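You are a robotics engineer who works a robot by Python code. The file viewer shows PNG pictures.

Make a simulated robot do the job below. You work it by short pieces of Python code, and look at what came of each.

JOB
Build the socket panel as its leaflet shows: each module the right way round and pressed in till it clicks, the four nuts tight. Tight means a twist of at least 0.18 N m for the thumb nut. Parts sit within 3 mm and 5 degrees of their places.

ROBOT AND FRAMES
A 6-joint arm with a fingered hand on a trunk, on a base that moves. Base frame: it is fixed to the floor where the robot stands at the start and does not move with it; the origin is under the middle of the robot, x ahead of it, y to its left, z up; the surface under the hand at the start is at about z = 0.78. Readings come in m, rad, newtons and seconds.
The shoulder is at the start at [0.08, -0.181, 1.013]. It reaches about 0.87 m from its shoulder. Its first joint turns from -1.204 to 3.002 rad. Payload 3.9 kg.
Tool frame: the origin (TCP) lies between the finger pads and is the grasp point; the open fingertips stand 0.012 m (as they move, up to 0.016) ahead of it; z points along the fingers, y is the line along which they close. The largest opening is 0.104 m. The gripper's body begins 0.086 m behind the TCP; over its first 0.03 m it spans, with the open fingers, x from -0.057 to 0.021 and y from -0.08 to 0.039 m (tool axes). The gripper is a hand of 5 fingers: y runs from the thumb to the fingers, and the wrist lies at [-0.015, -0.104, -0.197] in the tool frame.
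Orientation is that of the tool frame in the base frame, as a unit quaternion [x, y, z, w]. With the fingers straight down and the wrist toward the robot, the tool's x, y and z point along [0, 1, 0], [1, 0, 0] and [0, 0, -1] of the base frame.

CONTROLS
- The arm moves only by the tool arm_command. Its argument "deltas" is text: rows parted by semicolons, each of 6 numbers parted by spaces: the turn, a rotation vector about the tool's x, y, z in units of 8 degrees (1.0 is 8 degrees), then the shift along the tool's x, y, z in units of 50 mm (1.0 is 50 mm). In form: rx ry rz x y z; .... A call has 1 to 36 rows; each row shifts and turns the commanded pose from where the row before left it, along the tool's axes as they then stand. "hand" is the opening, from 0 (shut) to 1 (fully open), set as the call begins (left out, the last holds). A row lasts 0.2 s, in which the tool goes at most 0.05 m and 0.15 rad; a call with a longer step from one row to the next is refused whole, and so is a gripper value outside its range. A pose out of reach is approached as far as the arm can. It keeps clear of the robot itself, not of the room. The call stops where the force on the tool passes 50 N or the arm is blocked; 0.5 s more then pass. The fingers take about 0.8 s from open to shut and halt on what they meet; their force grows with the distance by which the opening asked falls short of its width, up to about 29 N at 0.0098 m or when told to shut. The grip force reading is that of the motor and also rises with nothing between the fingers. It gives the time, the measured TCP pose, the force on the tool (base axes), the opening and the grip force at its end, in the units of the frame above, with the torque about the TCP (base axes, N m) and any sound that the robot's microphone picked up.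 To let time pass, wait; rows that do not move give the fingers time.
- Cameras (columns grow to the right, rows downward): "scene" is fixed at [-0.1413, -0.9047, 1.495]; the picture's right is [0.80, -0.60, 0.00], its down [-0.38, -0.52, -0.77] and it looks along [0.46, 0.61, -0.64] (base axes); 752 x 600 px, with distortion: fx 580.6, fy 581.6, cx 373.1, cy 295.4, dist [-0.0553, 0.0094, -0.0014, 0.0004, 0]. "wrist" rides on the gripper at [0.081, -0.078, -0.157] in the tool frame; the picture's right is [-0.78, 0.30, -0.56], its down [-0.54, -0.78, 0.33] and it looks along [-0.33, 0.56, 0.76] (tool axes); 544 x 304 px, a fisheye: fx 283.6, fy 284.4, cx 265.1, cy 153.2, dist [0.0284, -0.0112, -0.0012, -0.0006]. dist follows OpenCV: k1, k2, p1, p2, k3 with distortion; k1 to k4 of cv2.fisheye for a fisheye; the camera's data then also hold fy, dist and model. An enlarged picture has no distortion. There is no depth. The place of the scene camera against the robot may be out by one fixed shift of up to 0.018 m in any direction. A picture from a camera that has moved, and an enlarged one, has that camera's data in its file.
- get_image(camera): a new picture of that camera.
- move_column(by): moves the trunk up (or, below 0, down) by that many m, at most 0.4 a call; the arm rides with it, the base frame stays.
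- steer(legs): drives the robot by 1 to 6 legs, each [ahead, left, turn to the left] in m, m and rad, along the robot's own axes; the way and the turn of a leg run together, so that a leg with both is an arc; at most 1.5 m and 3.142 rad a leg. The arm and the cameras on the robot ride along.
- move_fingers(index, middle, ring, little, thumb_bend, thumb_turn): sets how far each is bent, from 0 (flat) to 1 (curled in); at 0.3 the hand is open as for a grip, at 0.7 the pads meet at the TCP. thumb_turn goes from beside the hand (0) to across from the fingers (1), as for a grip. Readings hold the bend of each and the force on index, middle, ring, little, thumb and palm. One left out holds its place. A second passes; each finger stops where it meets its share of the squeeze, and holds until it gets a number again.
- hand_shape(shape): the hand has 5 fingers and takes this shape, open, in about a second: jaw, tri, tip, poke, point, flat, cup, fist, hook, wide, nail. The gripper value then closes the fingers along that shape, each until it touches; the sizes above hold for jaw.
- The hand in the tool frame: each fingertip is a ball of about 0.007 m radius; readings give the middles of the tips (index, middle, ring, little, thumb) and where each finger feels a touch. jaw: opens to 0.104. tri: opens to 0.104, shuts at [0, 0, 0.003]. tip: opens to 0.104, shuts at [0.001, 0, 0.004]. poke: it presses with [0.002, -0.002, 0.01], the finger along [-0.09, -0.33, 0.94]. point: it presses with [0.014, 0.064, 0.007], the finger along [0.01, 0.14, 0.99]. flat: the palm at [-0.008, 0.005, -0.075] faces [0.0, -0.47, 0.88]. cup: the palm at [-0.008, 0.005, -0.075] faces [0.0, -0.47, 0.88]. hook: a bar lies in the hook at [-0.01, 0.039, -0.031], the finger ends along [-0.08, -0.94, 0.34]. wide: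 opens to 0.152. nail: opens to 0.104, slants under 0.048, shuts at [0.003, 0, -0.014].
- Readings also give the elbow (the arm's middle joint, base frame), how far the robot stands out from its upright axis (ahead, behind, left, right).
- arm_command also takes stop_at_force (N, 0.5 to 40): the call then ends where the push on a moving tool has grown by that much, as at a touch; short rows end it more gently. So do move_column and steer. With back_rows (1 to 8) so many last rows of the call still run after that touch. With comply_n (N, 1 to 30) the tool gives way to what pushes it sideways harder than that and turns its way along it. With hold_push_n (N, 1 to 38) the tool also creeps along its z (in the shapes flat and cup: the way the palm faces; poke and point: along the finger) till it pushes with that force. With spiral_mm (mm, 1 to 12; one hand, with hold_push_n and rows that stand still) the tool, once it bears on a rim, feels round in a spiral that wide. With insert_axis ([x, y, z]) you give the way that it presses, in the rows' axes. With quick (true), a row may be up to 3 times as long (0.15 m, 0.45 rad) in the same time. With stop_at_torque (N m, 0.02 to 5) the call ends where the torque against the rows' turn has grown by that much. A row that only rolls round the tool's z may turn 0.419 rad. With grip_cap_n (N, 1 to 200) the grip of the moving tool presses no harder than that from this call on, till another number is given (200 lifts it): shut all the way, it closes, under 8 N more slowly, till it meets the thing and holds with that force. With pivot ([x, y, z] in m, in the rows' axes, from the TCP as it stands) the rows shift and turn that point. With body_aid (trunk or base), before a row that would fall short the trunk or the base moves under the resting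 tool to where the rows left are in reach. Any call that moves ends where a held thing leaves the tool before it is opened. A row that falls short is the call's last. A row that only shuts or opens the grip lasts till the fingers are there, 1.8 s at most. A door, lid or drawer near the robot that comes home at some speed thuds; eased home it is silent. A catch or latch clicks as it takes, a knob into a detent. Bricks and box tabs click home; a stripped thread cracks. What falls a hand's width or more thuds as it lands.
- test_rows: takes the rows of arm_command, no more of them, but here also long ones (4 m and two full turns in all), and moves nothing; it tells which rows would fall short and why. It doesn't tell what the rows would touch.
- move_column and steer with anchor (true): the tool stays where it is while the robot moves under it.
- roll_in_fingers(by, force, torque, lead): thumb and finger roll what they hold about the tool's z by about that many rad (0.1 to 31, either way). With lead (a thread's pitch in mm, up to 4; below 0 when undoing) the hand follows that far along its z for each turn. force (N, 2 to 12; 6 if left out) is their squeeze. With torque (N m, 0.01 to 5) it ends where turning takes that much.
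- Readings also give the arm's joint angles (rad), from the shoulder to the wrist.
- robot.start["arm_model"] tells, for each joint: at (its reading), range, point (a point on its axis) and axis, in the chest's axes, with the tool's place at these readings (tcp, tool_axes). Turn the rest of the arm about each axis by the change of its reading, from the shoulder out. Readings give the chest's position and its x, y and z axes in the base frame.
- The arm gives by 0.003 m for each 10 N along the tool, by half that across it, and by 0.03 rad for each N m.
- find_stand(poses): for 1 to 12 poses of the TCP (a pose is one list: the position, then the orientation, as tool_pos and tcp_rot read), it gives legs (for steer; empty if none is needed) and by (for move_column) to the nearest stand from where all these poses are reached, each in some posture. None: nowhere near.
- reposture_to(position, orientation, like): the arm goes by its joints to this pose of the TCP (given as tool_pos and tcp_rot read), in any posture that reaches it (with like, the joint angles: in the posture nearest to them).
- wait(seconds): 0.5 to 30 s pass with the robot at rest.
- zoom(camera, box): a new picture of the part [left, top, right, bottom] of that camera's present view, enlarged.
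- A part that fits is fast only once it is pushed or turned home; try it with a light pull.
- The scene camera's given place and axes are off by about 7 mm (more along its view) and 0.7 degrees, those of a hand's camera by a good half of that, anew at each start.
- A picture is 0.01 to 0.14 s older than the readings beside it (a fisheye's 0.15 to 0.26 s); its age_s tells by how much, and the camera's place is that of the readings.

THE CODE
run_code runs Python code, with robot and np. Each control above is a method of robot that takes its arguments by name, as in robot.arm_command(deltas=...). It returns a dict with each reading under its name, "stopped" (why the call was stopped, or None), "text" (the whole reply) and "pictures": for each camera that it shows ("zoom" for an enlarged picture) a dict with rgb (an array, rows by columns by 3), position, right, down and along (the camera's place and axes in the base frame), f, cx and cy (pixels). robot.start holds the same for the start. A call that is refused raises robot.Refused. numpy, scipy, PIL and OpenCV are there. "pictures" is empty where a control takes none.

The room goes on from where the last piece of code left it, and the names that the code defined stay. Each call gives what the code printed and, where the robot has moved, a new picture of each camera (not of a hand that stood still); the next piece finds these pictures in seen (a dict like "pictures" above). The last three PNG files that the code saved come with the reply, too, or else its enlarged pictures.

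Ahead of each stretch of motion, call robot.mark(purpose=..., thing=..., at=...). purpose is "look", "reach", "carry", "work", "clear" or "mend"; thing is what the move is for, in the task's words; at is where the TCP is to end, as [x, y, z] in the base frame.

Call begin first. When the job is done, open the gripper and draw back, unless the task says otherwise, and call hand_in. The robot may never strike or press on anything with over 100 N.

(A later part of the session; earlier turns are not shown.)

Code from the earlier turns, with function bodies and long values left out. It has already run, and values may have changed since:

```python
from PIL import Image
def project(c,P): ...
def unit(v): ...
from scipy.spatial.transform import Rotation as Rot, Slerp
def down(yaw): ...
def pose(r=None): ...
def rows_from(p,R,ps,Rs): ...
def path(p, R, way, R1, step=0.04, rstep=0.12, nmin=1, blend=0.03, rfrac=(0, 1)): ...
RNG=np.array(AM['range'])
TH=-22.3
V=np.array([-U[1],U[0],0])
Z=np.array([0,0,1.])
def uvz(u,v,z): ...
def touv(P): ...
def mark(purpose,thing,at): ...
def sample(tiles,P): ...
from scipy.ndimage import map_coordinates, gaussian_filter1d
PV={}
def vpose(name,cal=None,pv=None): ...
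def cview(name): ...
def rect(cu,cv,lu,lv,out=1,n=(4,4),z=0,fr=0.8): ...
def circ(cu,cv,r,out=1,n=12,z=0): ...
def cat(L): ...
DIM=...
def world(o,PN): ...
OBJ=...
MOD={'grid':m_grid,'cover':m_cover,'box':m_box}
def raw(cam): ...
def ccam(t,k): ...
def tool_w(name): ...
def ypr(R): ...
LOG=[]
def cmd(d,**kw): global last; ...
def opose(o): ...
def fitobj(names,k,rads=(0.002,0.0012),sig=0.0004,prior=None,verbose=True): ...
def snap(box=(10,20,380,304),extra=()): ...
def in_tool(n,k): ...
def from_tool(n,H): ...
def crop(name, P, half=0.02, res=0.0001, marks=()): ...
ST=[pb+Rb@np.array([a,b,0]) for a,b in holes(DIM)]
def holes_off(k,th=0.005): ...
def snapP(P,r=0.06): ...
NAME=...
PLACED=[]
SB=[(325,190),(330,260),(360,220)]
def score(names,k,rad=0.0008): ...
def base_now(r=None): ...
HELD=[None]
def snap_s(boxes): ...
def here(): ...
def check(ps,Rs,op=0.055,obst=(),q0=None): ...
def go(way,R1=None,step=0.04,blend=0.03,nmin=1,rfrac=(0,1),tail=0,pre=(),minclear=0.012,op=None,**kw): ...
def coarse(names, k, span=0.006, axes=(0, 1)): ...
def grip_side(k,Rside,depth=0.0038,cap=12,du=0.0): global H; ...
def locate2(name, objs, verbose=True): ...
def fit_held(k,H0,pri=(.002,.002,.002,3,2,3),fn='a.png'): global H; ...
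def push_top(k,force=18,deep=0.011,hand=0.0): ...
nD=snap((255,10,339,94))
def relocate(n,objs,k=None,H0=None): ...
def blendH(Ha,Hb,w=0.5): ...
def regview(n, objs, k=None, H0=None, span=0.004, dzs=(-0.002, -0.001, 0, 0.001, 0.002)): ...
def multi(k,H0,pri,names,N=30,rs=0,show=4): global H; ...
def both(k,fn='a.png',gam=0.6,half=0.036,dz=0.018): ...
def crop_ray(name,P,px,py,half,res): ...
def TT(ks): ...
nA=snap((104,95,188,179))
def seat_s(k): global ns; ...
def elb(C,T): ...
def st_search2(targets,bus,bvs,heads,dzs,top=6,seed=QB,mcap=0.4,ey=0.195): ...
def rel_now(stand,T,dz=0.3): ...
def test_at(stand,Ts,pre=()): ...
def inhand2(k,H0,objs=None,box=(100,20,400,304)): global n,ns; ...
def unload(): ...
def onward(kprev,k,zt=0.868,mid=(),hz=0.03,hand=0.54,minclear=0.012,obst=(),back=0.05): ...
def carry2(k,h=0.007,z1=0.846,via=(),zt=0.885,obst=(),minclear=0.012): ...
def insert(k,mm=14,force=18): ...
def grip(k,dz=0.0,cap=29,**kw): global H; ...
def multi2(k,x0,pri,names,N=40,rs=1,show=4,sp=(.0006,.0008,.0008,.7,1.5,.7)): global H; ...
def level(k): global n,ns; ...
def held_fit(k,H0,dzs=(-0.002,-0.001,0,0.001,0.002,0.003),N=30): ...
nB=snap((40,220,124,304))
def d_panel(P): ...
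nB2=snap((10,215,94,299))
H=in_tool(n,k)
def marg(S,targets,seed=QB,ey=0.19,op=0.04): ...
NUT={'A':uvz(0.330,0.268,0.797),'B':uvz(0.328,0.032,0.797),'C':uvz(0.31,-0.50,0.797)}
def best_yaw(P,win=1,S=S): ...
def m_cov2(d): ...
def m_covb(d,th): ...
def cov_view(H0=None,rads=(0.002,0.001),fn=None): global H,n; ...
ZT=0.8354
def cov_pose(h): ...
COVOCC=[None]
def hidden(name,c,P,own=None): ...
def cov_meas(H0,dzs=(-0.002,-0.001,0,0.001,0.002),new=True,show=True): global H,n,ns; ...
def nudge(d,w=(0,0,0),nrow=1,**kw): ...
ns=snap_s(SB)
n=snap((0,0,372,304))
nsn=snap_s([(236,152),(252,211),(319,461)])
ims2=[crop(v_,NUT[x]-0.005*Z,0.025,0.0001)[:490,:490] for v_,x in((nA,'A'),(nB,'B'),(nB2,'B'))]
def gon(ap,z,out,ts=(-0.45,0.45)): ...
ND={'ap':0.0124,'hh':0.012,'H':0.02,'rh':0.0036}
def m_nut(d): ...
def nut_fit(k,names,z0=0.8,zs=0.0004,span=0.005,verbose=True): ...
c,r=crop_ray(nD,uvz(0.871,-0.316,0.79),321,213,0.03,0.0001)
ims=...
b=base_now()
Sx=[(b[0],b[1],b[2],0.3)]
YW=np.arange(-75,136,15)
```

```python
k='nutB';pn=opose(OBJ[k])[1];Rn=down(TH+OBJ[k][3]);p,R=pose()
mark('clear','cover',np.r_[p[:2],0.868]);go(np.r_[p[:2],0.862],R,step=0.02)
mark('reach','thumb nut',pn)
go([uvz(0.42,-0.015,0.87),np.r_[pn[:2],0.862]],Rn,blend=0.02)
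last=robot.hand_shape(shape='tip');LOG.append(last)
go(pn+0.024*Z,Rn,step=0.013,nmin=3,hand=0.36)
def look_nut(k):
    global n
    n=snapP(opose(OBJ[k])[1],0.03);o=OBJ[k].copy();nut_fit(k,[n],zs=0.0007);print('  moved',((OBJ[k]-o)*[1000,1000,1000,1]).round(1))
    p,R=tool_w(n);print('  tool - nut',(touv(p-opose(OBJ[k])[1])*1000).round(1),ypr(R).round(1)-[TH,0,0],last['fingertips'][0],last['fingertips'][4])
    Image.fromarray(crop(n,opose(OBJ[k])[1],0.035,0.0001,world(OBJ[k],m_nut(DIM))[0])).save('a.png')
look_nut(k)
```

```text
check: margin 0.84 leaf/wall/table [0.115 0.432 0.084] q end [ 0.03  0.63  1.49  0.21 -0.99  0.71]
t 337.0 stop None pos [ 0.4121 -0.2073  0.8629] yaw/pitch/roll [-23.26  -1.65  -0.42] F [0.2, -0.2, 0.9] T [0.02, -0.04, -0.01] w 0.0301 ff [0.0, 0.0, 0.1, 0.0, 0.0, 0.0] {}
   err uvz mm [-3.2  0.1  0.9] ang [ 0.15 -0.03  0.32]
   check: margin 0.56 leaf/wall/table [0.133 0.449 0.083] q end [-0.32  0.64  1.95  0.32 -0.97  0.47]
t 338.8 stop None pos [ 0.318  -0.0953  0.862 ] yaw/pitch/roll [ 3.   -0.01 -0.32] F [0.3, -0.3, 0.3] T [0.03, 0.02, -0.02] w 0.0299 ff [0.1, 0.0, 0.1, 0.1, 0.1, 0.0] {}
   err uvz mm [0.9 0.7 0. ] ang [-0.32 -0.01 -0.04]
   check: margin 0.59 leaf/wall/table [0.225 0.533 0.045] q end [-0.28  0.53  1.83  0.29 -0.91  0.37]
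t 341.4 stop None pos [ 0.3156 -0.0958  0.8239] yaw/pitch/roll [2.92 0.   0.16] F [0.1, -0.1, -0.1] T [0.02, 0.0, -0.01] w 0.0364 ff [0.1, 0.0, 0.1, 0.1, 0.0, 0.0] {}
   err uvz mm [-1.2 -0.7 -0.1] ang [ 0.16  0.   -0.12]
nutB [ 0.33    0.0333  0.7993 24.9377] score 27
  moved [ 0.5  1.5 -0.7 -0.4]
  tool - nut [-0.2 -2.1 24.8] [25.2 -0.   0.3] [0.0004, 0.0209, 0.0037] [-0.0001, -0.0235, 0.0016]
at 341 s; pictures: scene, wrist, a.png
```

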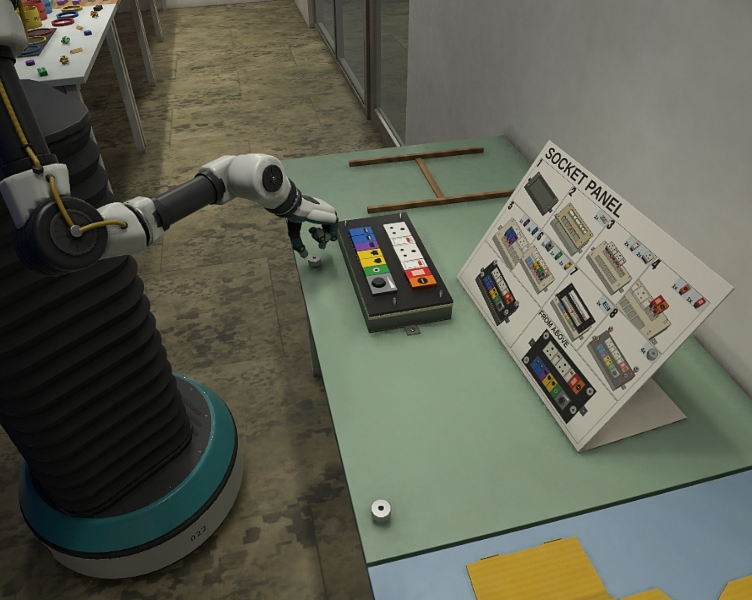

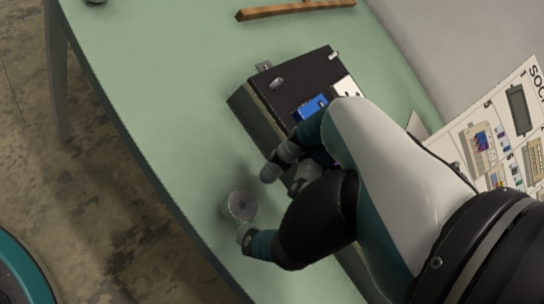

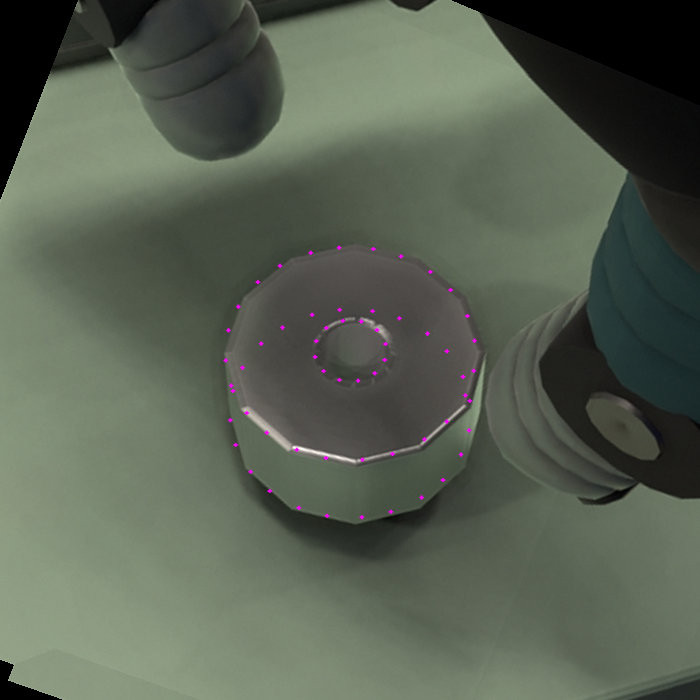

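```python
def grip_nut(k,yaw=None,dz=-0.0012,cap=8,hand=0.42,**kw):
    global H
    Ro,po=opose(OBJ[k]);p,R=here();y0=ypr(R)[0]-TH;y=OBJ[k][3]+30*np.round((y0-OBJ[k][3])/30);Rg_=down(TH+y);pg_=po+dz*Z+0.0008*Rg_[:,1]
    go([pg_+0.014*Z,pg_],Rg_,step=0.012,nmin=2,blend=0.004,rfrac=(0,0.5),hand=hand,stop_at_force=5,**kw);assert last['stopped'] is None
    print(last['fingertips'][0],last['fingertips'][4])
    H=(Rg_.T@Ro,Rg_.T@(po-pg_))
    cmd('0 0 0 0 0 0',hand=0.0,grip_cap_n=cap);print(last['fingertips'][0],last['fingertips'][4])
def nut_held(k,H0,names=None,pri=(.002,.002,.0015,15,3,3),fn='a.png',N=10):
    global n,H
    if names is None: n=snap((205,150,300,250));names=[n]
    x0=from_tool(n,H0);rs=np.random.RandomState(0);res=[]
    for i in range(N):
        OBJ[k]=x0+np.r_[0,0,0,(i%3-1)*10,0,0]+rs.randn(6)*[0,0,.0006,2,1,1]*(i>2);coarse(names,k,0.002);fitobj(names,k,(0.001,0.0007),sig=0.0006,prior=(x0,np.array(pri)),verbose=False);res.append((score(names,k),OBJ[k].copy()))
    res.sort(key=lambda r:-r[0]);OBJ[k]=res[0][1];H=in_tool(n,k);print('  held',[round(r[0]) for r in res[:4]],OBJ[k].round(4),'H',(H[1]*1000).round(1),'axis in tool',np.degrees(-H[0][:2,2]).round(1))
    P=world(OBJ[k],m_nut(DIM))[0];Image.fromarray(np.hstack([crop(v_,opose(OBJ[k])[1]-0.008*Z,0.03,0.0001,P)[:600,:600] for v_ in names])).save(fn)
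grip_nut(k);Hg=H;nut_held(k,Hg)
```

```text
check: margin 0.70 leaf/wall/table [0.228 0.552 0.019] q end [-0.25  0.48  1.74  0.27 -0.85  0.32]
t 343.0 stop None pos [ 0.3183 -0.0955  0.7967] yaw/pitch/roll [ 3.   -0.1  -0.57] F [0.4, 0.0, -0.2] T [0.03, 0.0, -0.03] w 0.0439 ff [0.1, 0.1, 0.0, 0.0, 0.0, 0.0] {}
   err uvz mm [ 0.1 -1.2 -1.4] ang [-0.57 -0.09  0.36]
[0.0004, 0.0293, 0.0039] [0.0001, -0.0308, 0.0027]
t 344.9 stop None pos [ 0.3182 -0.0955  0.7965] yaw/pitch/roll [ 3.   -0.1  -0.57] F [-0.7, 0.1, -0.2] T [0.0, -0.01, 0.06] w 0.022 ff [6.2, 0.0, 0.0, 0.0, 6.2, 0.1] {}
  >> ['mean force: [-0.25, 0.07, -0.1]', 'touch: [[-0.0005, 0.0118, 0.004], -, -, -, [0.0008, -0.0117, 0.0034]]']
[0.0009, 0.0165, 0.0046] [0.0, -0.0184, 0.0027]
  held [25, 25, 24, 24] [ 0.3296  0.0336  0.8005 26.0683  2.0561  1.6257] H [ 1.4 -1.1 -5. ] axis in tool [ 2.5 -1.8]
at 345 s; pictures: scene, wrist, a.png
```

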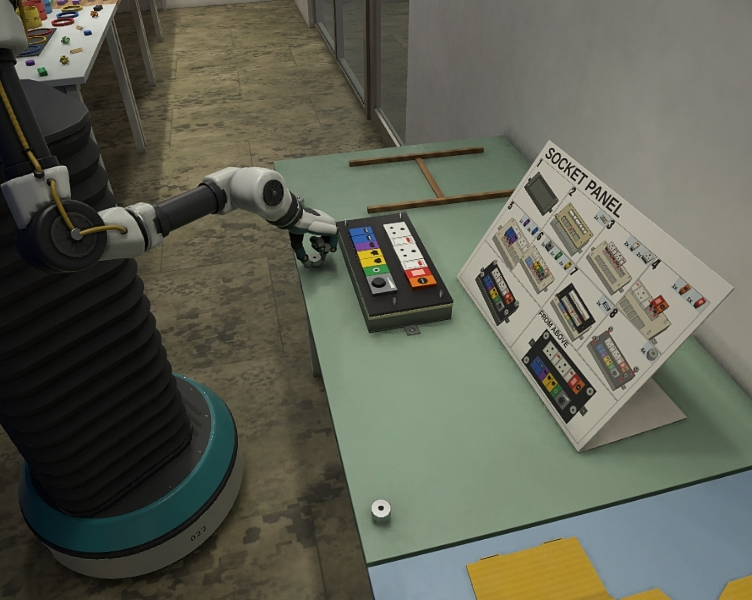

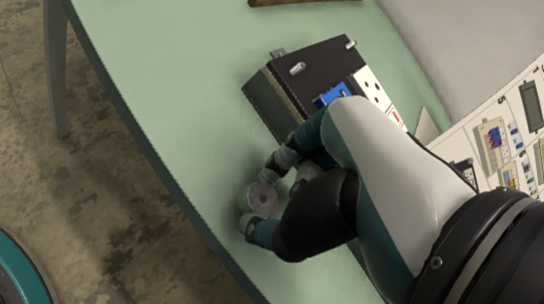

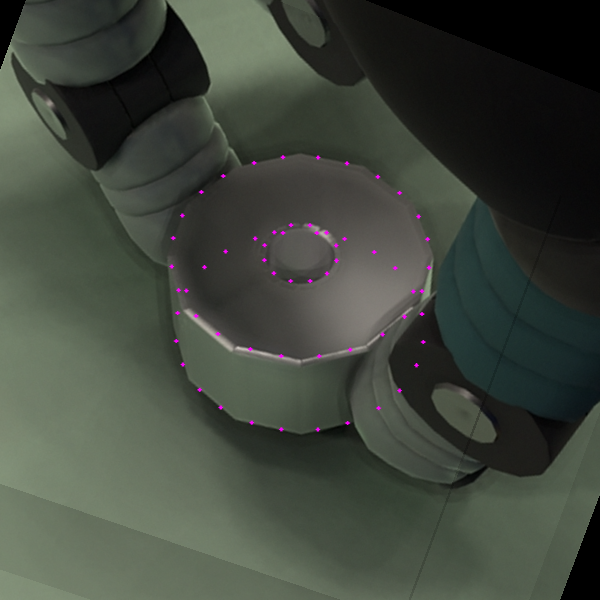

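```python
H=(Hg[0],np.array([0.0004,-0.0005,-0.0037]));Hn=H
def tip_of(i): return np.r_[ST[i][:2],ZT]
def over_stud(i,H,yaw,gap=0.004):
    Rt=down(TH+yaw);return tip_of(i)+(gap+ND['H'])*Z-Rt@H[1],Rt
def stud_meas(k,i,H0,fn='a.png'):
    global n,ns,H
    n=snap((60,40,340,304));c=ccam(raw('scene'),'s');uv=project(c,[tip_of(i)])[0];ns=snap_s([(int(uv[0]-62),int(uv[1]-50))]);COVOCC[0]=None;HELD[0]=None
    regview(n,['covfix']+PLACED)
    nut_held(k,H0,[n,ns],pri=(.003,.003,.003,20,2,2),fn='b.png')
    Ro,po=opose(OBJ[k]);print('  bottom - stud tip',(touv(po-ND['H']*Ro[:,2]-tip_of(i))*1000).round(2),'tilts',OBJ[k][4:].round(1))
    P=np.r_[world(OBJ[k],cat([m_nut(DIM),circ(0,0,0.008,2,16,z=-ND['H'])]))[0],tip_of(i)+circ(0,0,0.0022,n=8)[0],np.r_[ST[i][:2],0.8231]+circ(0,0,0.003,n=8)[0],world(OBJ['covfix'],m_cov2(DIM))[0]]
    im=np.hstack([crop(v_,tip_of(i)+0.008*Z,0.036,0.0001,P)[:720,:720] for v_ in(n,ns)]);Image.fromarray((255*(im/255.)**0.7).astype(np.uint8)).save(fn)
def m_covfix(d): return cat([rect(0,0,d['W'],d['L'],1,(14,24),fr=0.95)])
OBJ['covfix']=np.r_[OBJ['cover'][:2],0.8229,OBJ['cover'][3]];MOD['covfix']=m_covfix
pt,Rt=over_stud(1,H,25);p,R=here();mark('carry','thumb nut',pt-0.004*Z)
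go([np.r_[p[:2],0.866],np.r_[pt[:2],0.868],pt],Rt,step=0.03,blend=0.02)
stud_meas(k,1,Hn)
```

```text
check: margin 0.59 leaf/wall/table [0.217 0.475 0.029] q end [ 0.09  0.4   1.63  0.27 -1.08  0.21]
t 347.1 stop None pos [ 0.4138 -0.0658  0.8572] yaw/pitch/roll [ 2.43  0.16 -0.  ] F [0.7, 0.2, -0.1] T [0.02, 0.01, -0.04] w 0.022 ff [6.1, 0.1, 0.0, 0.0, 6.0, 0.0] {}
  >> ['touch: [[0.001, 0.0128, 0.0041], -, -, -, [0.0012, -0.0119, 0.0028]]']
   err uvz mm [0.1 0.5 1.5] ang [-0.    0.16 -0.27]
  best [ 0.69  1.    0.4  -1.  ] per dz [np.float64(0.66), np.float64(0.69), np.float64(0.68), np.float64(0.67), np.float64(0.64)]
  reg 22 0.2 [-0.2 -0.  -0.5 -1.   1.2  0.8] view - reading [ 0.4  0.1 -1.7]
  held [54, 54, 54, 54] [ 0.4072  0.0969  0.8596 25.0536  2.5234  1.6643] H [ 1.  -0.7 -4.1] axis in tool [ 2.4 -1.4]
  bottom - stud tip [-0.8   1.66  4.2 ] tilts [2.5 1.7]
at 347 s; pictures: scene, wrist, b.png, a.png
```

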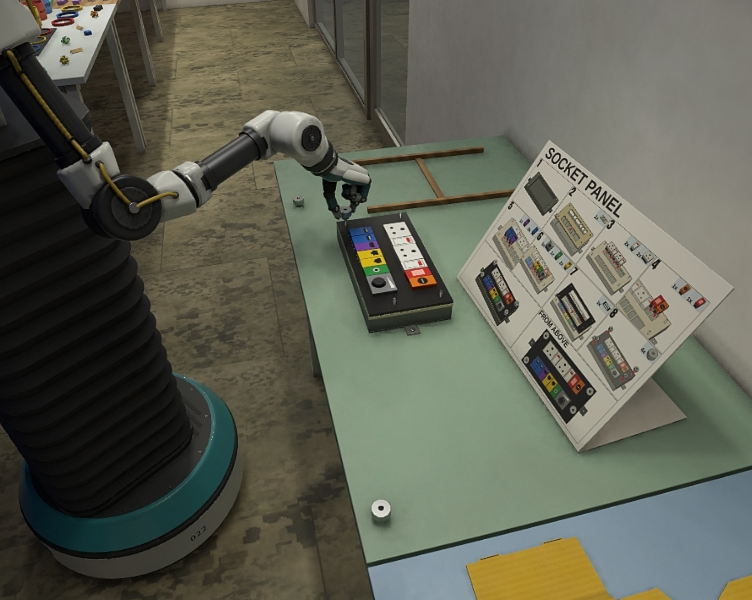

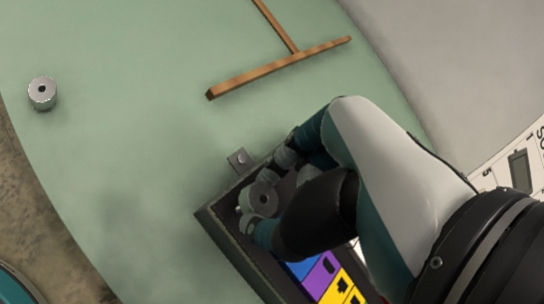

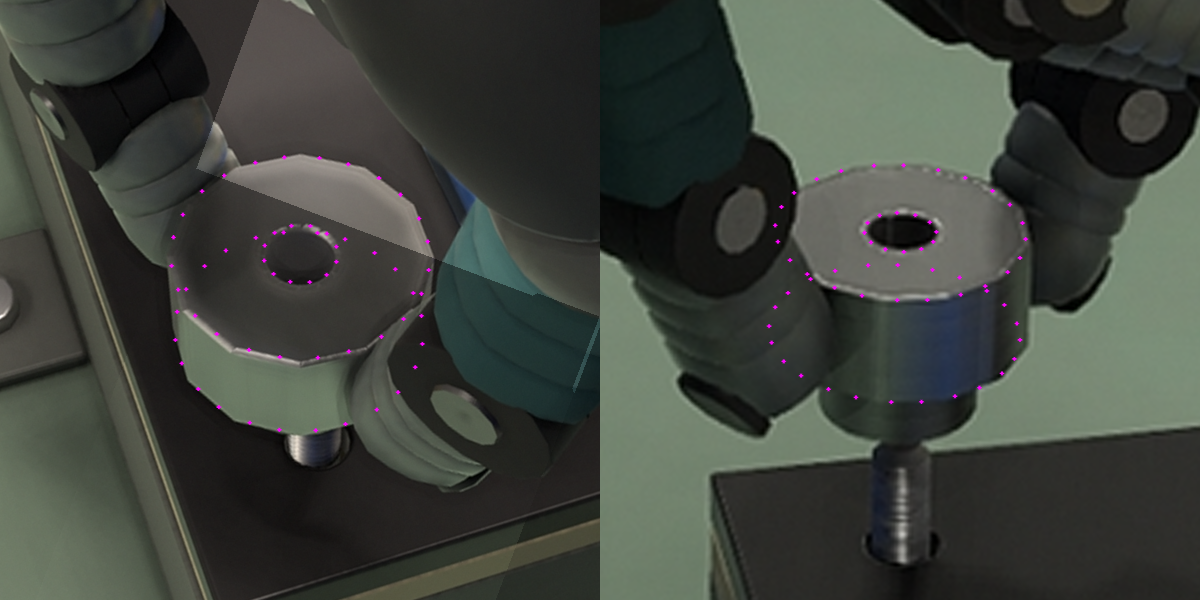

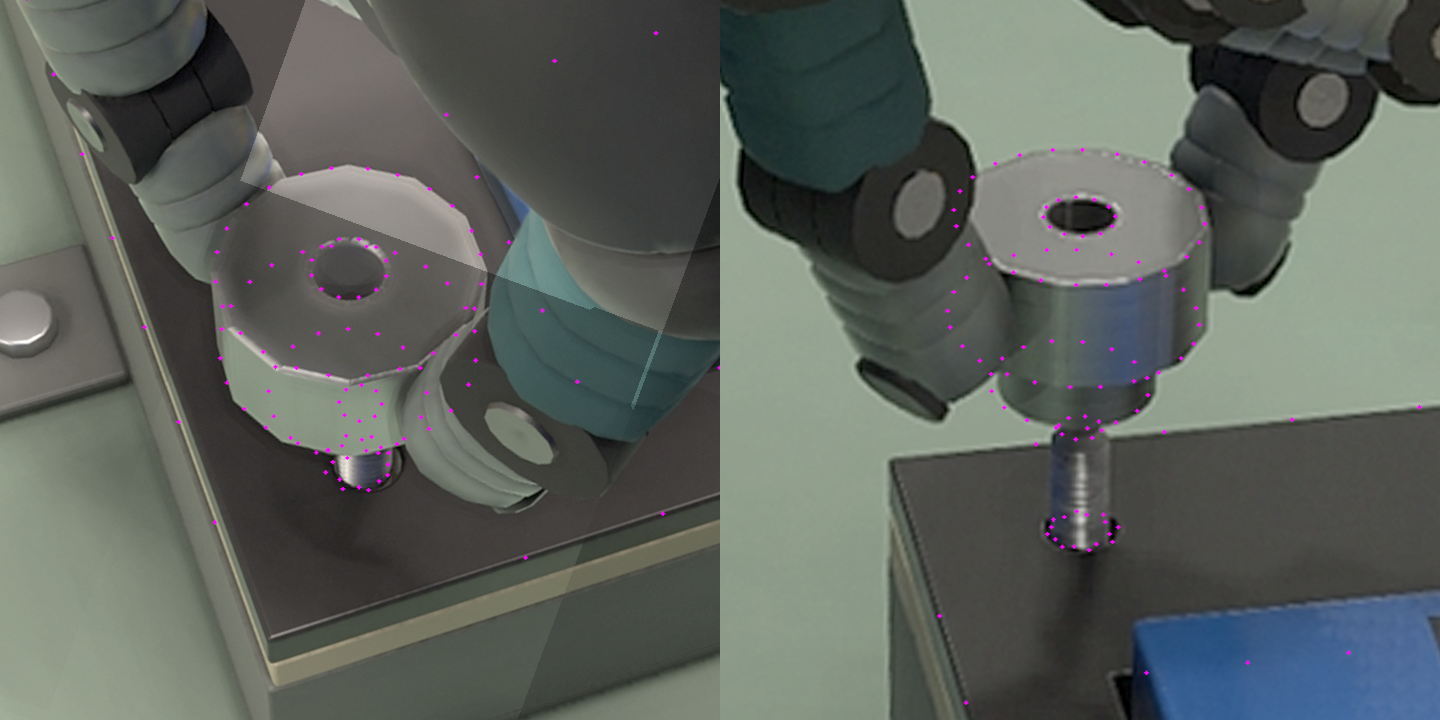

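```python
def m_nuttop(d): return cat([gon(ND['ap'],0,1),circ(0,0,ND['rh'],-1,12)])
def lat_axis(v_,P):
    c=vpose(v_)[1];d=unit(np.r_[(P-c)[:2],0]);return c,np.cross(d,Z)
def stud_lat(v_,i,zs):
    # sideways place of the stud's axis in this view, from its two outlines
    c,a=lat_axis(v_,tip_of(i));tl_=cview(v_);s=np.linspace(-0.008,0.008,161);G=0
    for z_ in zs:
        P=np.r_[ST[i][:2],z_]+s[:,None]*a;col=sample(tl_,P[None]).astype(float)[0];G=G+np.minimum(np.linalg.norm(gaussian_filter1d(col,1.5,axis=0,order=1),axis=1),5)
    sc=G[:-59]+G[59:];j=np.argmax(sc*(np.abs(s[:-59]+0.00295)<0.0035));return s[j]+0.00295
def nut_vs_stud(k,i,H0,new=True,zw=(0.8235,0.824,0.8245,0.825),zs_=(0.826,0.828,0.83,0.832),fn='a.png'):
    global n,ns,H
    if new:
        n=snap((205,150,300,250));c=ccam(raw('scene'),'s');uv=project(c,[tip_of(i)])[0];ns=snap_s([(int(uv[0]-62),int(uv[1]-50))])
    PV[n]=np.zeros(6);HELD[0]=None;COVOCC[0]=None;x0=from_tool(n,H0)[:4];A=[];bb=[];ims=[];tops=[]
    for v_,zs in((n,zw),(ns,zs_)):
        best=None
        for dy in(0,10,20):
            MOD[k]=m_nuttop;OBJ[k]=x0+[0,0,0,dy];coarse([v_],k,0.005);fitobj([v_],k,(0.001,0.0007),sig=0.0006,prior=(OBJ[k].copy(),np.array([.01,.01,.0002,30])),verbose=False);s=score([v_],k)
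            if best is None or s>best[0]: best=(s,OBJ[k].copy())
        OBJ[k]=best[1];MOD[k]=m_nut;po=opose(OBJ[k])[1];c,a=lat_axis(v_,tip_of(i));sl=stud_lat(v_,i,zs);tops.append((c,unit(po-c)))
        rn=np.linalg.norm((tip_of(i)-c)[:2])/np.linalg.norm((po-c)[:2]);A.append(touv(a)[:2]);bb.append((po-tip_of(i))@a*rn-sl)
        M=np.r_[world(OBJ[k],m_nuttop(DIM))[0],[np.r_[ST[i][:2],z_]+(sl+sg*0.003)*a for z_ in zs for sg in(1,-1)]];ims.append(crop(v_,tip_of(i)+0.008*Z,0.032,0.0001,M)[:640,:640])
        print('   ',v_,'score',round(best[0]),'stud side %.2f'%(sl*1e3),'nut - stud %.2f'%(bb[-1]*1e3),'axis',np.round(A[-1],2))
    d=np.linalg.solve(np.array(A),np.array(bb));c,r=tops[1];q=tip_of(i)+uvz(*d,0);t=(q-c)[:2]@r[:2]/(r[:2]@r[:2]);ztop=c[2]+t*r[2]
    print('  nut - stud (u,v)',(d*1000).round(2),'nut bottom above stud tip %.1f'%((ztop-ND['H']-ZT)*1000),'top z %.4f'%ztop)
    Image.fromarray((255*(np.hstack(ims)/255.)**0.7).astype(np.uint8)).save(fn);return d*1000,ztop
d,zt=nut_vs_stud(k,1,Hn,new=False)
```

```text
w165 score 20 stud side -0.45 nut - stud -1.26 axis [-0.34 -0.94]
    s166 score 21 stud side 0.05 nut - stud 0.06 axis [ 0.98 -0.18]
  nut - stud (u,v) [0.29 1.23] nut bottom above stud tip 4.1 top z 0.8595
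at 347 s; pictures: a.png
```

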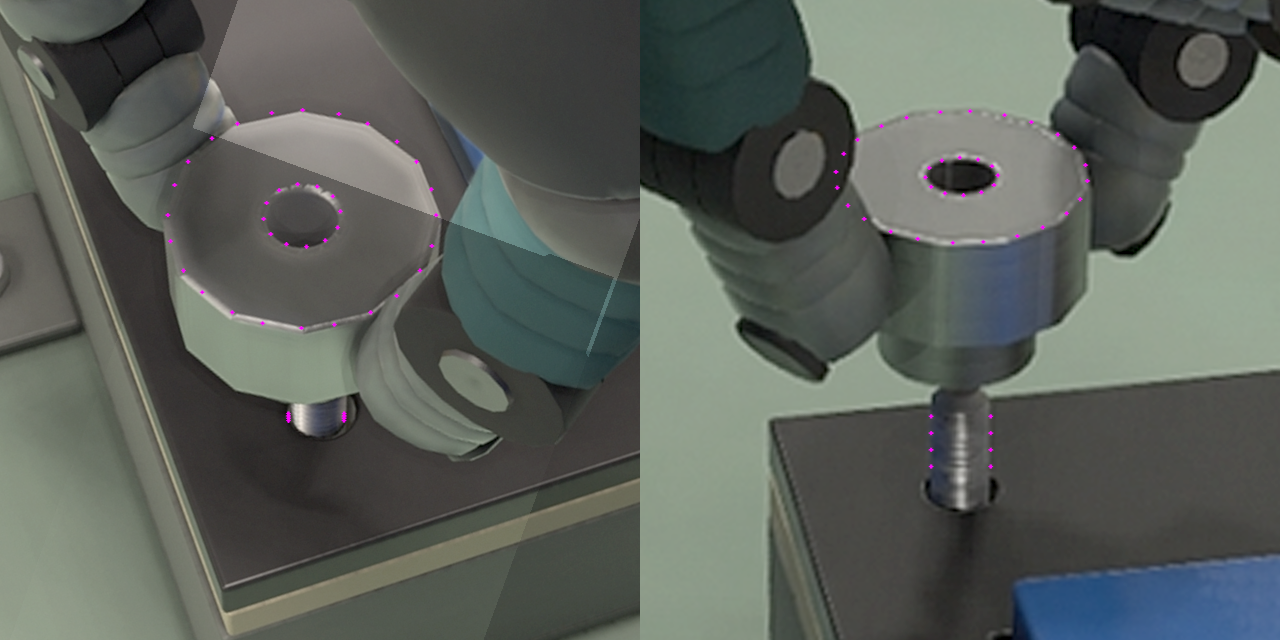

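```python
def set_on(d,gap,force=3,deep=7):
    p,R=pose();c_=uvz(-d[0],-d[1],0)*1e-3;zs=np.r_[0.4,gap*0.5,np.arange(gap-0.5,gap+deep,1.5)]
    ps=[p+c_-Z*z_*1e-3 for z_ in zs];cmd(rows_from(p,R,ps,[R]*len(ps)),stop_at_force=force);print('  sank',((p-pose()[0])[2]*1000).round(1))
set_on((0.3,1.5),4.1)
d,zt=nut_vs_stud(k,1,Hn,zs_=(0.825,0.826,0.827,0.828))
```

```text
t 349.0 stop None pos [ 0.4129 -0.0661  0.8478] yaw/pitch/roll [ 2.43  0.16 -0.  ] F [-0.8, -0.8, -0.1] T [0.01, -0.01, -0.03] w 0.0229 ff [6.5, 0.0, 0.0, 0.0, 6.5, 0.1] {}
  >> ['touch: [[0.0001, 0.0112, 0.0029], -, -, -, [0.0021, -0.0123, 0.003]]']
  sank 9.4
    w167 score 22 stud side -0.85 nut - stud -1.29 axis [-0.34 -0.94]
    s168 score 22 stud side -0.15 nut - stud -0.23 axis [ 0.98 -0.18]
  nut - stud (u,v) [0.02 1.37] nut bottom above stud tip -5.0 top z 0.8504
at 349 s; pictures: scene, wrist, a.png
```

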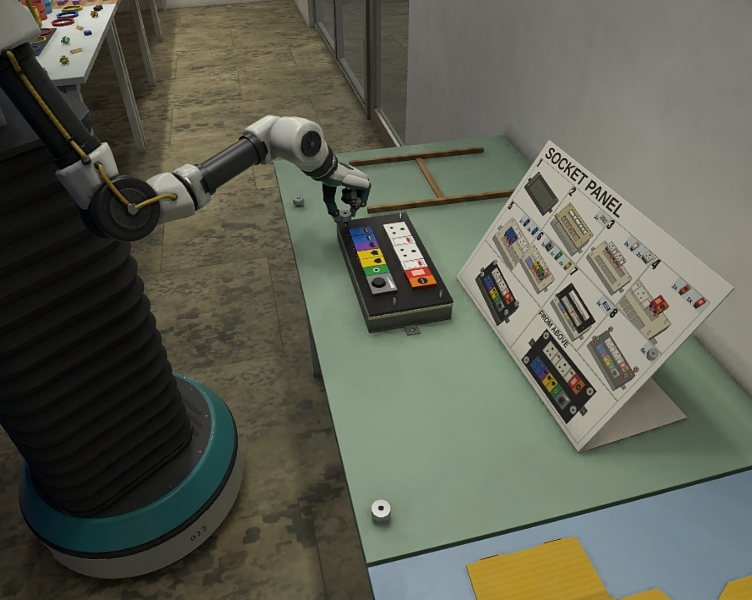

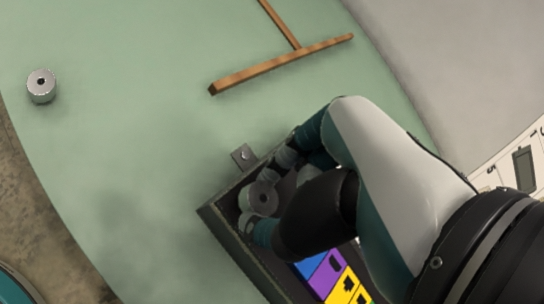

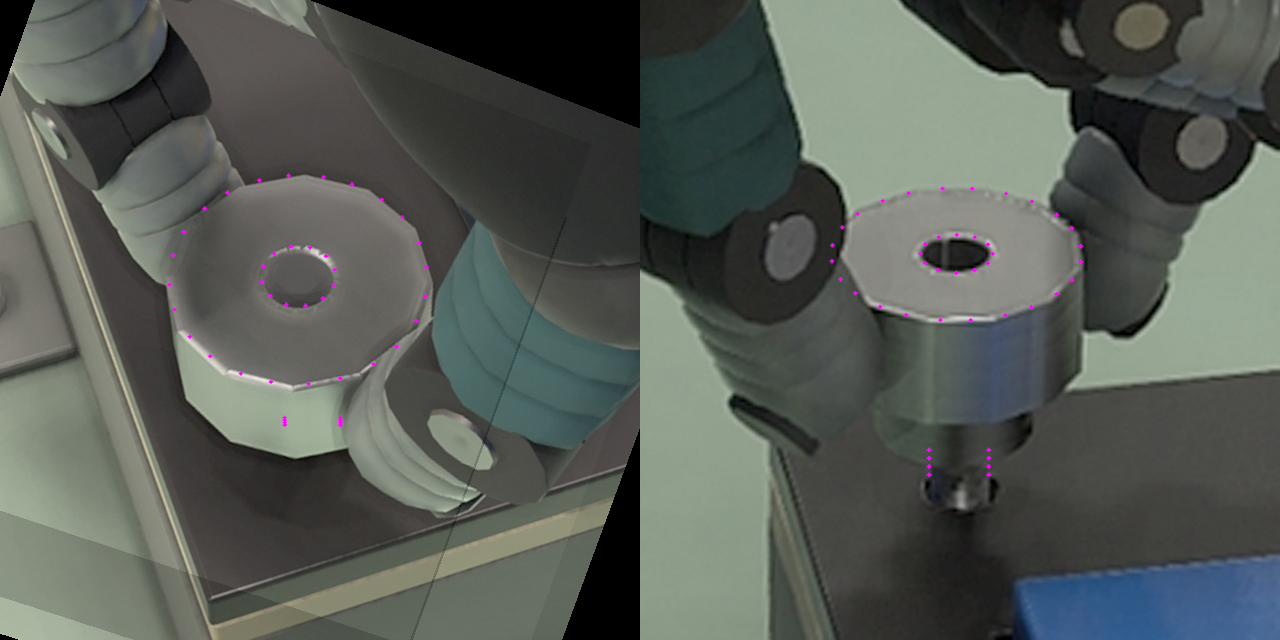

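```python
p,R=pose();ps=[p-Z*z_*1e-3-V*0.0004 for z_ in np.arange(1.5,10,1.5)];cmd(rows_from(p,R,ps,[R]*len(ps)),stop_at_force=3);print('  sank',((p-pose()[0])[2]*1000).round(1))
def nut_state(k,i,fn='a.png',zs=(0.843,0.845,0.847,0.849,0.851)):
    # height and turn of a nut on its stud, from the fixed camera
    global n,ns
    n=snap((205,150,300,250));c=ccam(raw('scene'),'s');uv=project(c,[tip_of(i)])[0];ns=snap_s([(int(uv[0]-62),int(uv[1]-50))]);best=None;HELD[0]=None
    for z_ in zs:
        for y in(0,10,20):
            x0=np.r_[touv(ST[i])[:2],z_,y];OBJ[k]=x0.copy();fitobj([ns],k,(0.0012,0.0007),sig=0.0006,prior=(x0,np.array([.0002,.0001,.01,30])),verbose=False);s=score([ns],k)
            if best is None or s>best[0]: best=(s,OBJ[k].copy())
    OBJ[k]=best[1];print('  nut',OBJ[k].round(4),'score',round(best[0]),'gap to cover %.1f'%((OBJ[k][2]-ND['H']-0.8231)*1000),'tool - nut',(touv(tool_w(n)[0]-opose(OBJ[k])[1])*1000).round(1))
    P=world(OBJ[k],m_nut(DIM))[0];im=np.hstack([crop(n,tip_of(i)+0.006*Z,0.032,0.0001)[:640,:640],crop(ns,tip_of(i)+0.002*Z,0.032,0.0001,P)[:640,:640]]);Image.fromarray((255*(im/255.)**0.7).astype(np.uint8)).save(fn)
nut_state(k,1)
```

```text
t 350.6 stop stopped in row 5: the force on the tool changed by as much as was asked; the commanded pose now lies on the row's line, as far along as the tool got pos [ 0.4119 -0.067   0.8445] yaw/pitch/roll [ 2.43  0.16 -0.  ] F [2.0, 0.3, 0.3] T [0.0, -0.04, 0.0] w 0.0221 ff [7.0, 0.0, 0.0, 0.1, 6.1, 0.0] {}
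  >> ['touch: [[-0.0006, 0.0129, 0.0026], -, -, -, [0.0024, -0.0108, 0.003]]', "stopped in row 5: the force on the tool changed by as much as was asked; the commanded pose now lies on the row's line, as far along as the tool got"]
  sank 3.3
  nut [ 0.4071  0.0957  0.8474 23.5938] score 28 gap to cover 4.3 tool - nut [ 1.  -1.8 -3.1]
at 351 s; pictures: scene, wrist, a.png
```

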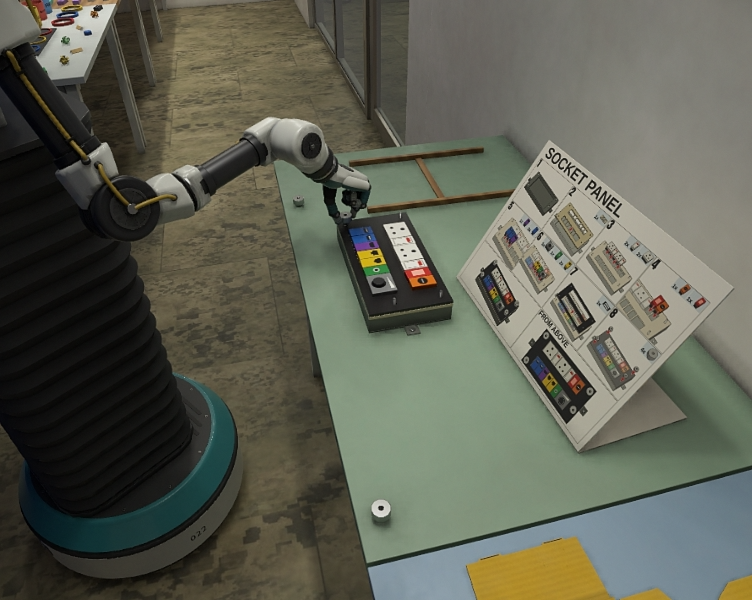

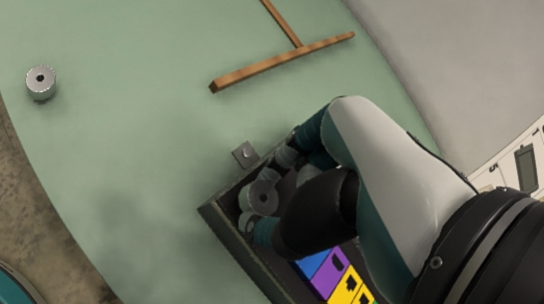

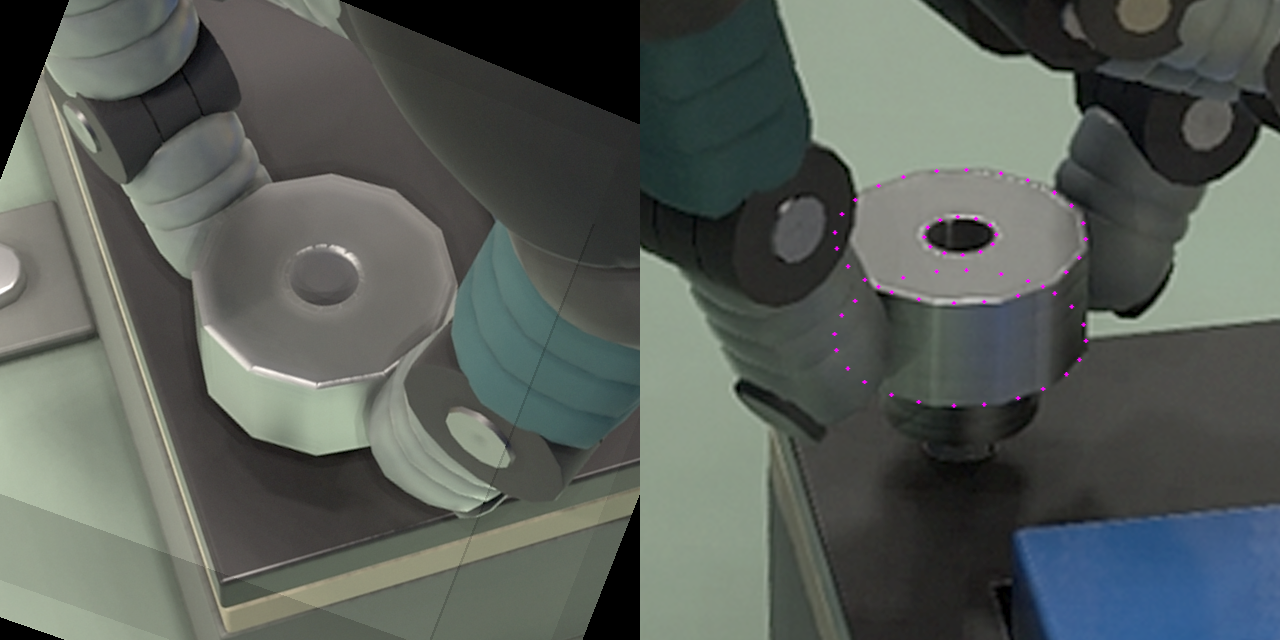

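```python
mark('work','thumb nut',pose()[0]-0.0043*Z)
last=robot.roll_in_fingers(by=31,lead=1.0,torque=0.23);LOG.append(last);print(last['text'])
nut_state(k,1)
```

```text
time_s: 439.1
tool_pos: [0.4043, -0.0639, 0.8422]
tcp_rot: [0.971, -0.238, -0.008, 0.001]
wrist_force: [-0.3, -0.6, -0.8]
mean force: [-0.94, 1.08, -0.44]
torque: [0.02, -0.02, 0.01]
width: 0.0324
finger_force: 0.0
shape: tip
bend: [0.57, 0.93, 0.95, 0.96, 0.57, 1.0]
finger forces: [0.1, 0.0, 0.1, 0.1, 0.1, 0.0]
fingertips: [[0.0001, 0.0225, 0.0033], [-0.0089, -0.004, -0.0467], [-0.0249, -0.0063, -0.0552], [-0.0363, -0.0083, -0.0616], [0.0001, -0.0239, 0.0027]]
joint angles: [0.616, 0.089, 0.0, 0.827, -0.45, -1.836, 2.162]
elbow: [0.1329, 0.0472, 1.0816]
trunk travel left (down, up): [-0.434, 0.024]
robot x, y, heading: [-0.1284, 0.2059, 0.213]
stands out: [0.57, 0.312, 0.284, 0.419]
chest position: [-0.1573, 0.197, 1.3309]
chest axes: [[0.9774, 0.2114, -0.0034], [-0.2114, 0.9774, 0.0024], [0.0038, -0.0016, 1.0]]
fingers rolled: 25.237
strokes: 33
  nut [0.4071 0.0958 0.8434 7.077 ] score 9 gap to cover 0.3 tool - nut [-9.4 -4.3 -1.9]
at 439 s; pictures: scene, wrist, a.png
```

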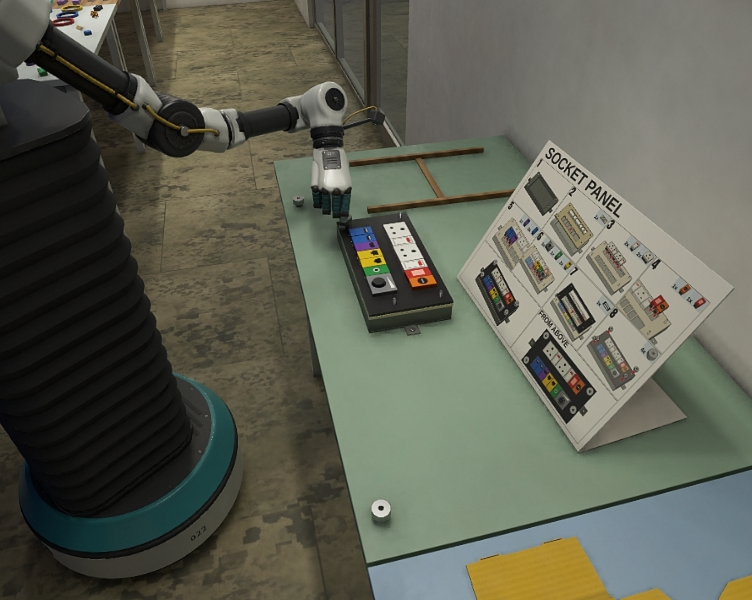

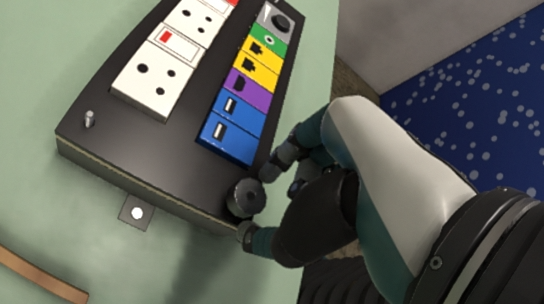

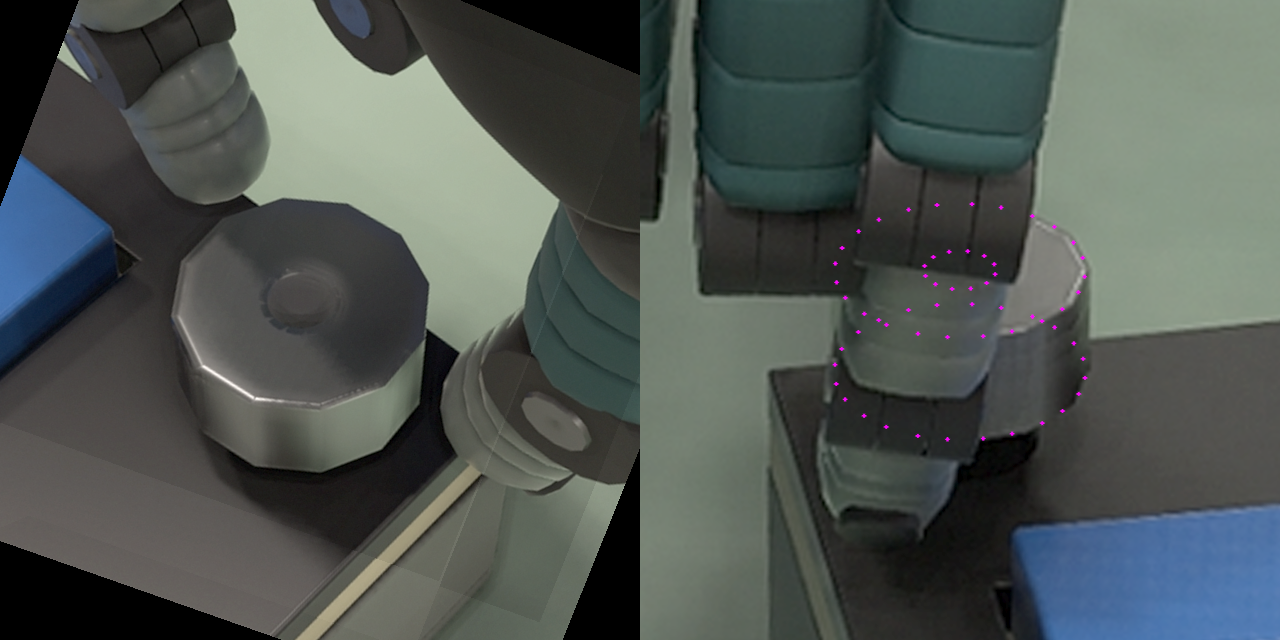

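```python
print({k_:v for k_,v in last.items() if k_ not in('text','pictures')})
print(ypr(pose()[1])-[TH,0,0],touv(pose()[0]-tip_of(1))*1000,RNG)
print(robot.roll_in_fingers.__doc__)
```

```text
{'stopped': None, 'time_s': 439.1, 'tool_pos': [0.4043, -0.0639, 0.8422], 'tcp_rot': [0.971, -0.238, -0.008, 0.001], 'wrist_force': [-0.3, -0.6, -0.8], 'mean force': [-0.94, 1.08, -0.44], 'torque': [0.02, -0.02, 0.01], 'width': 0.0324, 'finger_force': 0.0, 'shape': 'tip', 'bend': [0.57, 0.93, 0.95, 0.96, 0.57, 1.0], 'finger forces': [0.1, 0.0, 0.1, 0.1, 0.1, 0.0], 'fingertips': [[0.0001, 0.0225, 0.0033], [-0.0089, -0.004, -0.0467], [-0.0249, -0.0063, -0.0552], [-0.0363, -0.0083, -0.0616], [0.0001, -0.0239, 0.0027]], 'joint angles': [0.616, 0.089, 0.0, 0.827, -0.45, -1.836, 2.162], 'elbow': [0.1329, 0.0472, 1.0816], 'trunk travel left (down, up)': [-0.434, 0.024], 'robot x, y, heading': [-0.1284, 0.2059, 0.213], 'stands out': [0.57, 0.312, 0.284, 0.419], 'chest position': [-0.1573, 0.197, 1.3309], 'chest axes': [[0.9774, 0.2114, -0.0034], [-0.2114, 0.9774, 0.0024], [0.0038, -0.0016, 1.0]], 'fingers rolled': 25.237, 'strokes': 33}
[-95.24514775   0.91787231   0.10697585] [-8.82366061 -1.45532404  6.8       ] [[-1.15192  2.96706]
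 [-0.40143  2.56563]
 [ 0.       0.     ]
 [ 0.03491  2.51327]
 [-2.86234  2.86234]
 [-2.00713  2.00713]
 [-3.00197  3.00197]]
None
at 439 s; pictures: none, as the robot has not moved
```

```python
n=snap((30,0,340,304));regview(n,['covfix']+PLACED)
OBJ[k]=np.r_[touv(ST[1])[:2],0.8434,0];nut_fit(k,[n,ns],z0=0.8434,zs=0.002,span=0.002)
p,R=tool_w(n);print('nut in tool',(R.T@(opose(OBJ[k])[1]-p)*1000).round(1))
P=np.r_[world(OBJ[k],cat([m_nut(DIM),circ(0,0,0.0078,2,16,z=-ND['H'])]))[0],world(OBJ['covfix'],m_cov2(DIM))[0]]
im=np.hstack([crop(n,tip_of(1)+0.004*Z,0.036,0.0001,P)[:720,:720],crop(ns,tip_of(1)-0.004*Z,0.02,0.0000555,P)[:720,:720]]);Image.fromarray((255*(im/255.)**0.55).astype(np.uint8)).save('a.png')
```

```text
best [ 0.97  0.4  -3.    0.  ] per dz [np.float64(0.8), np.float64(0.92), np.float64(0.97), np.float64(0.9), np.float64(0.74)]
  reg 276 0.5 [-1.7 -4.  -1.5  1.2  2.1 -2. ] view - reading [-1.3  0.2  0.3]
nutB [0.4062 0.0962 0.8433 5.9524] score 34
nut in tool [ 9.  -2.5 -0.9]
at 439 s; pictures: a.png
```

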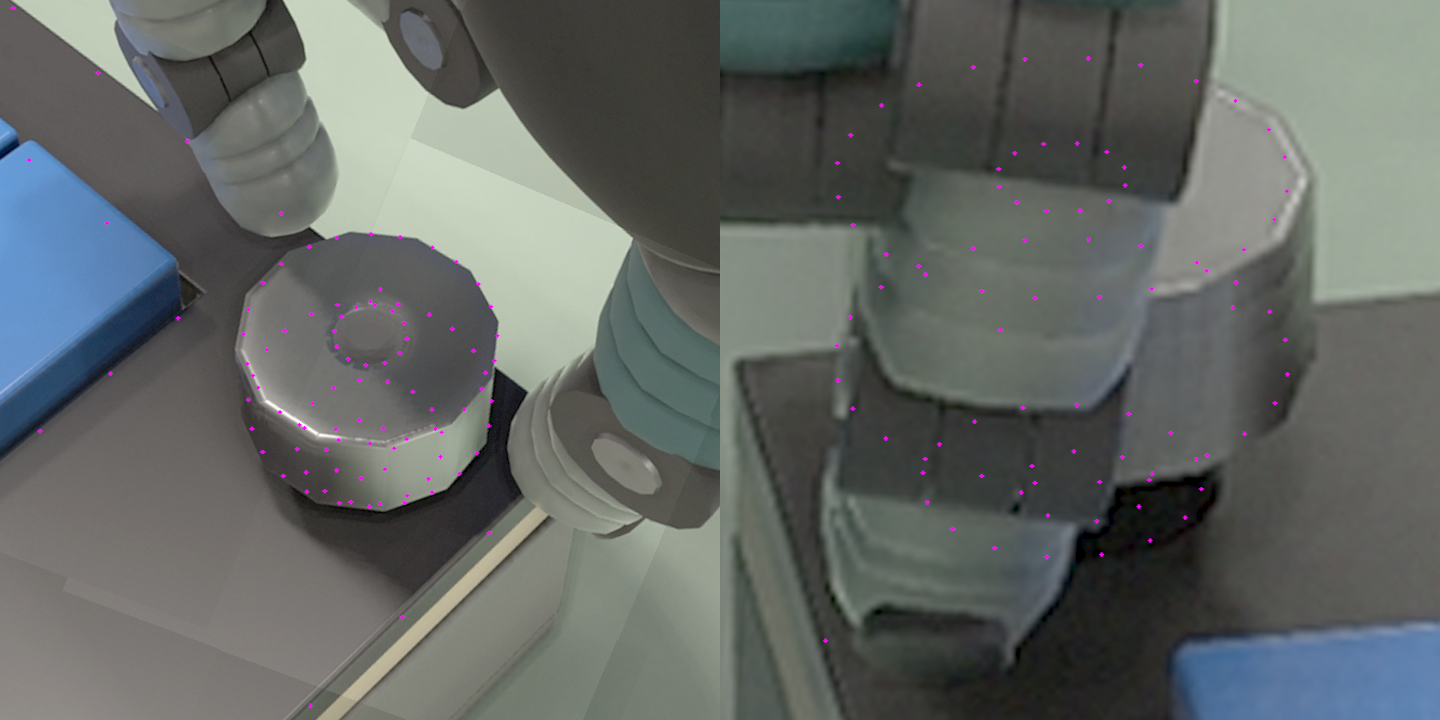

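```python
pn=np.r_[ST[1][:2],0.8433];Rt=down(TH+36);p,R=here();mark('reach','thumb nut',pn)
way=[p+0.014*Z,pn+0.016*Z,pn+0.013*Z]
ps,Rs=path(p,R,way,Rt,step=0.02,blend=0.004,nmin=16,rfrac=(0,1));print(len(ps))
N=17;ps=[p+0.007*Z,p+0.015*Z]+[p+0.015*Z+(pn+0.014*Z-p-0.015*Z)*min((i+1)/5,1) for i in range(N)]
w=Rot.from_matrix(Rt@R.T).as_rotvec();Rs=[R,R]+[Rot.from_rotvec(w*(i+1)/N).as_matrix()@R for i in range(N)]
d=rows_from(p,R,ps,Rs);print(robot.test_rows(deltas=d)['text'][:50]);check(ps,Rs,0.04)
cmd(d,hand=0.42)
n=snap((150,100,340,304));PV[n]=np.zeros(6);OBJ[k]=np.r_[touv(ST[1])[:2],0.8433,0];nut_fit(k,[n],z0=0.8433,zs=0.0005,span=0.005)
p,R=tool_w(n);print('tool - nut',(touv(p-opose(OBJ[k])[1])*1000).round(1),ypr(R)-[TH,0,0]);o=OBJ[k].copy();nn_=n
nut_state(k,1,zs=(0.8425,0.8435));n=nn_;zfree=OBJ[k][2];OBJ[k]=o
```

```text
22
every row is in reach
fingertips at the last pose,
   check: margin 0.14 leaf/wall/table [0.214 0.434 0.071] q end [ 0.08  0.47  1.63  0.47 -1.06  0.  ]
t 444.1 stop None pos [ 0.4138 -0.0674  0.8568] yaw/pitch/roll [13.65  0.   -0.  ] F [-0.4, 0.7, 0.0] T [-0.04, 0.0, 0.0] w 0.0433 ff [0.0, 0.0, 0.1, 0.0, 0.1, 0.1] {}
nutB [ 0.4083  0.0952  0.8429 19.8027] score 30
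tool - nut [ 0.9 -0.4 13.3] [ 3.56804041e+01 -1.59671730e-02  6.69663051e-02]
  nut [0.4071 0.0958 0.8434 3.5138] score 32 gap to cover 0.3 tool - nut [ 2.2 -1.  12.8]
at 444 s; pictures: scene, wrist, a.png
```

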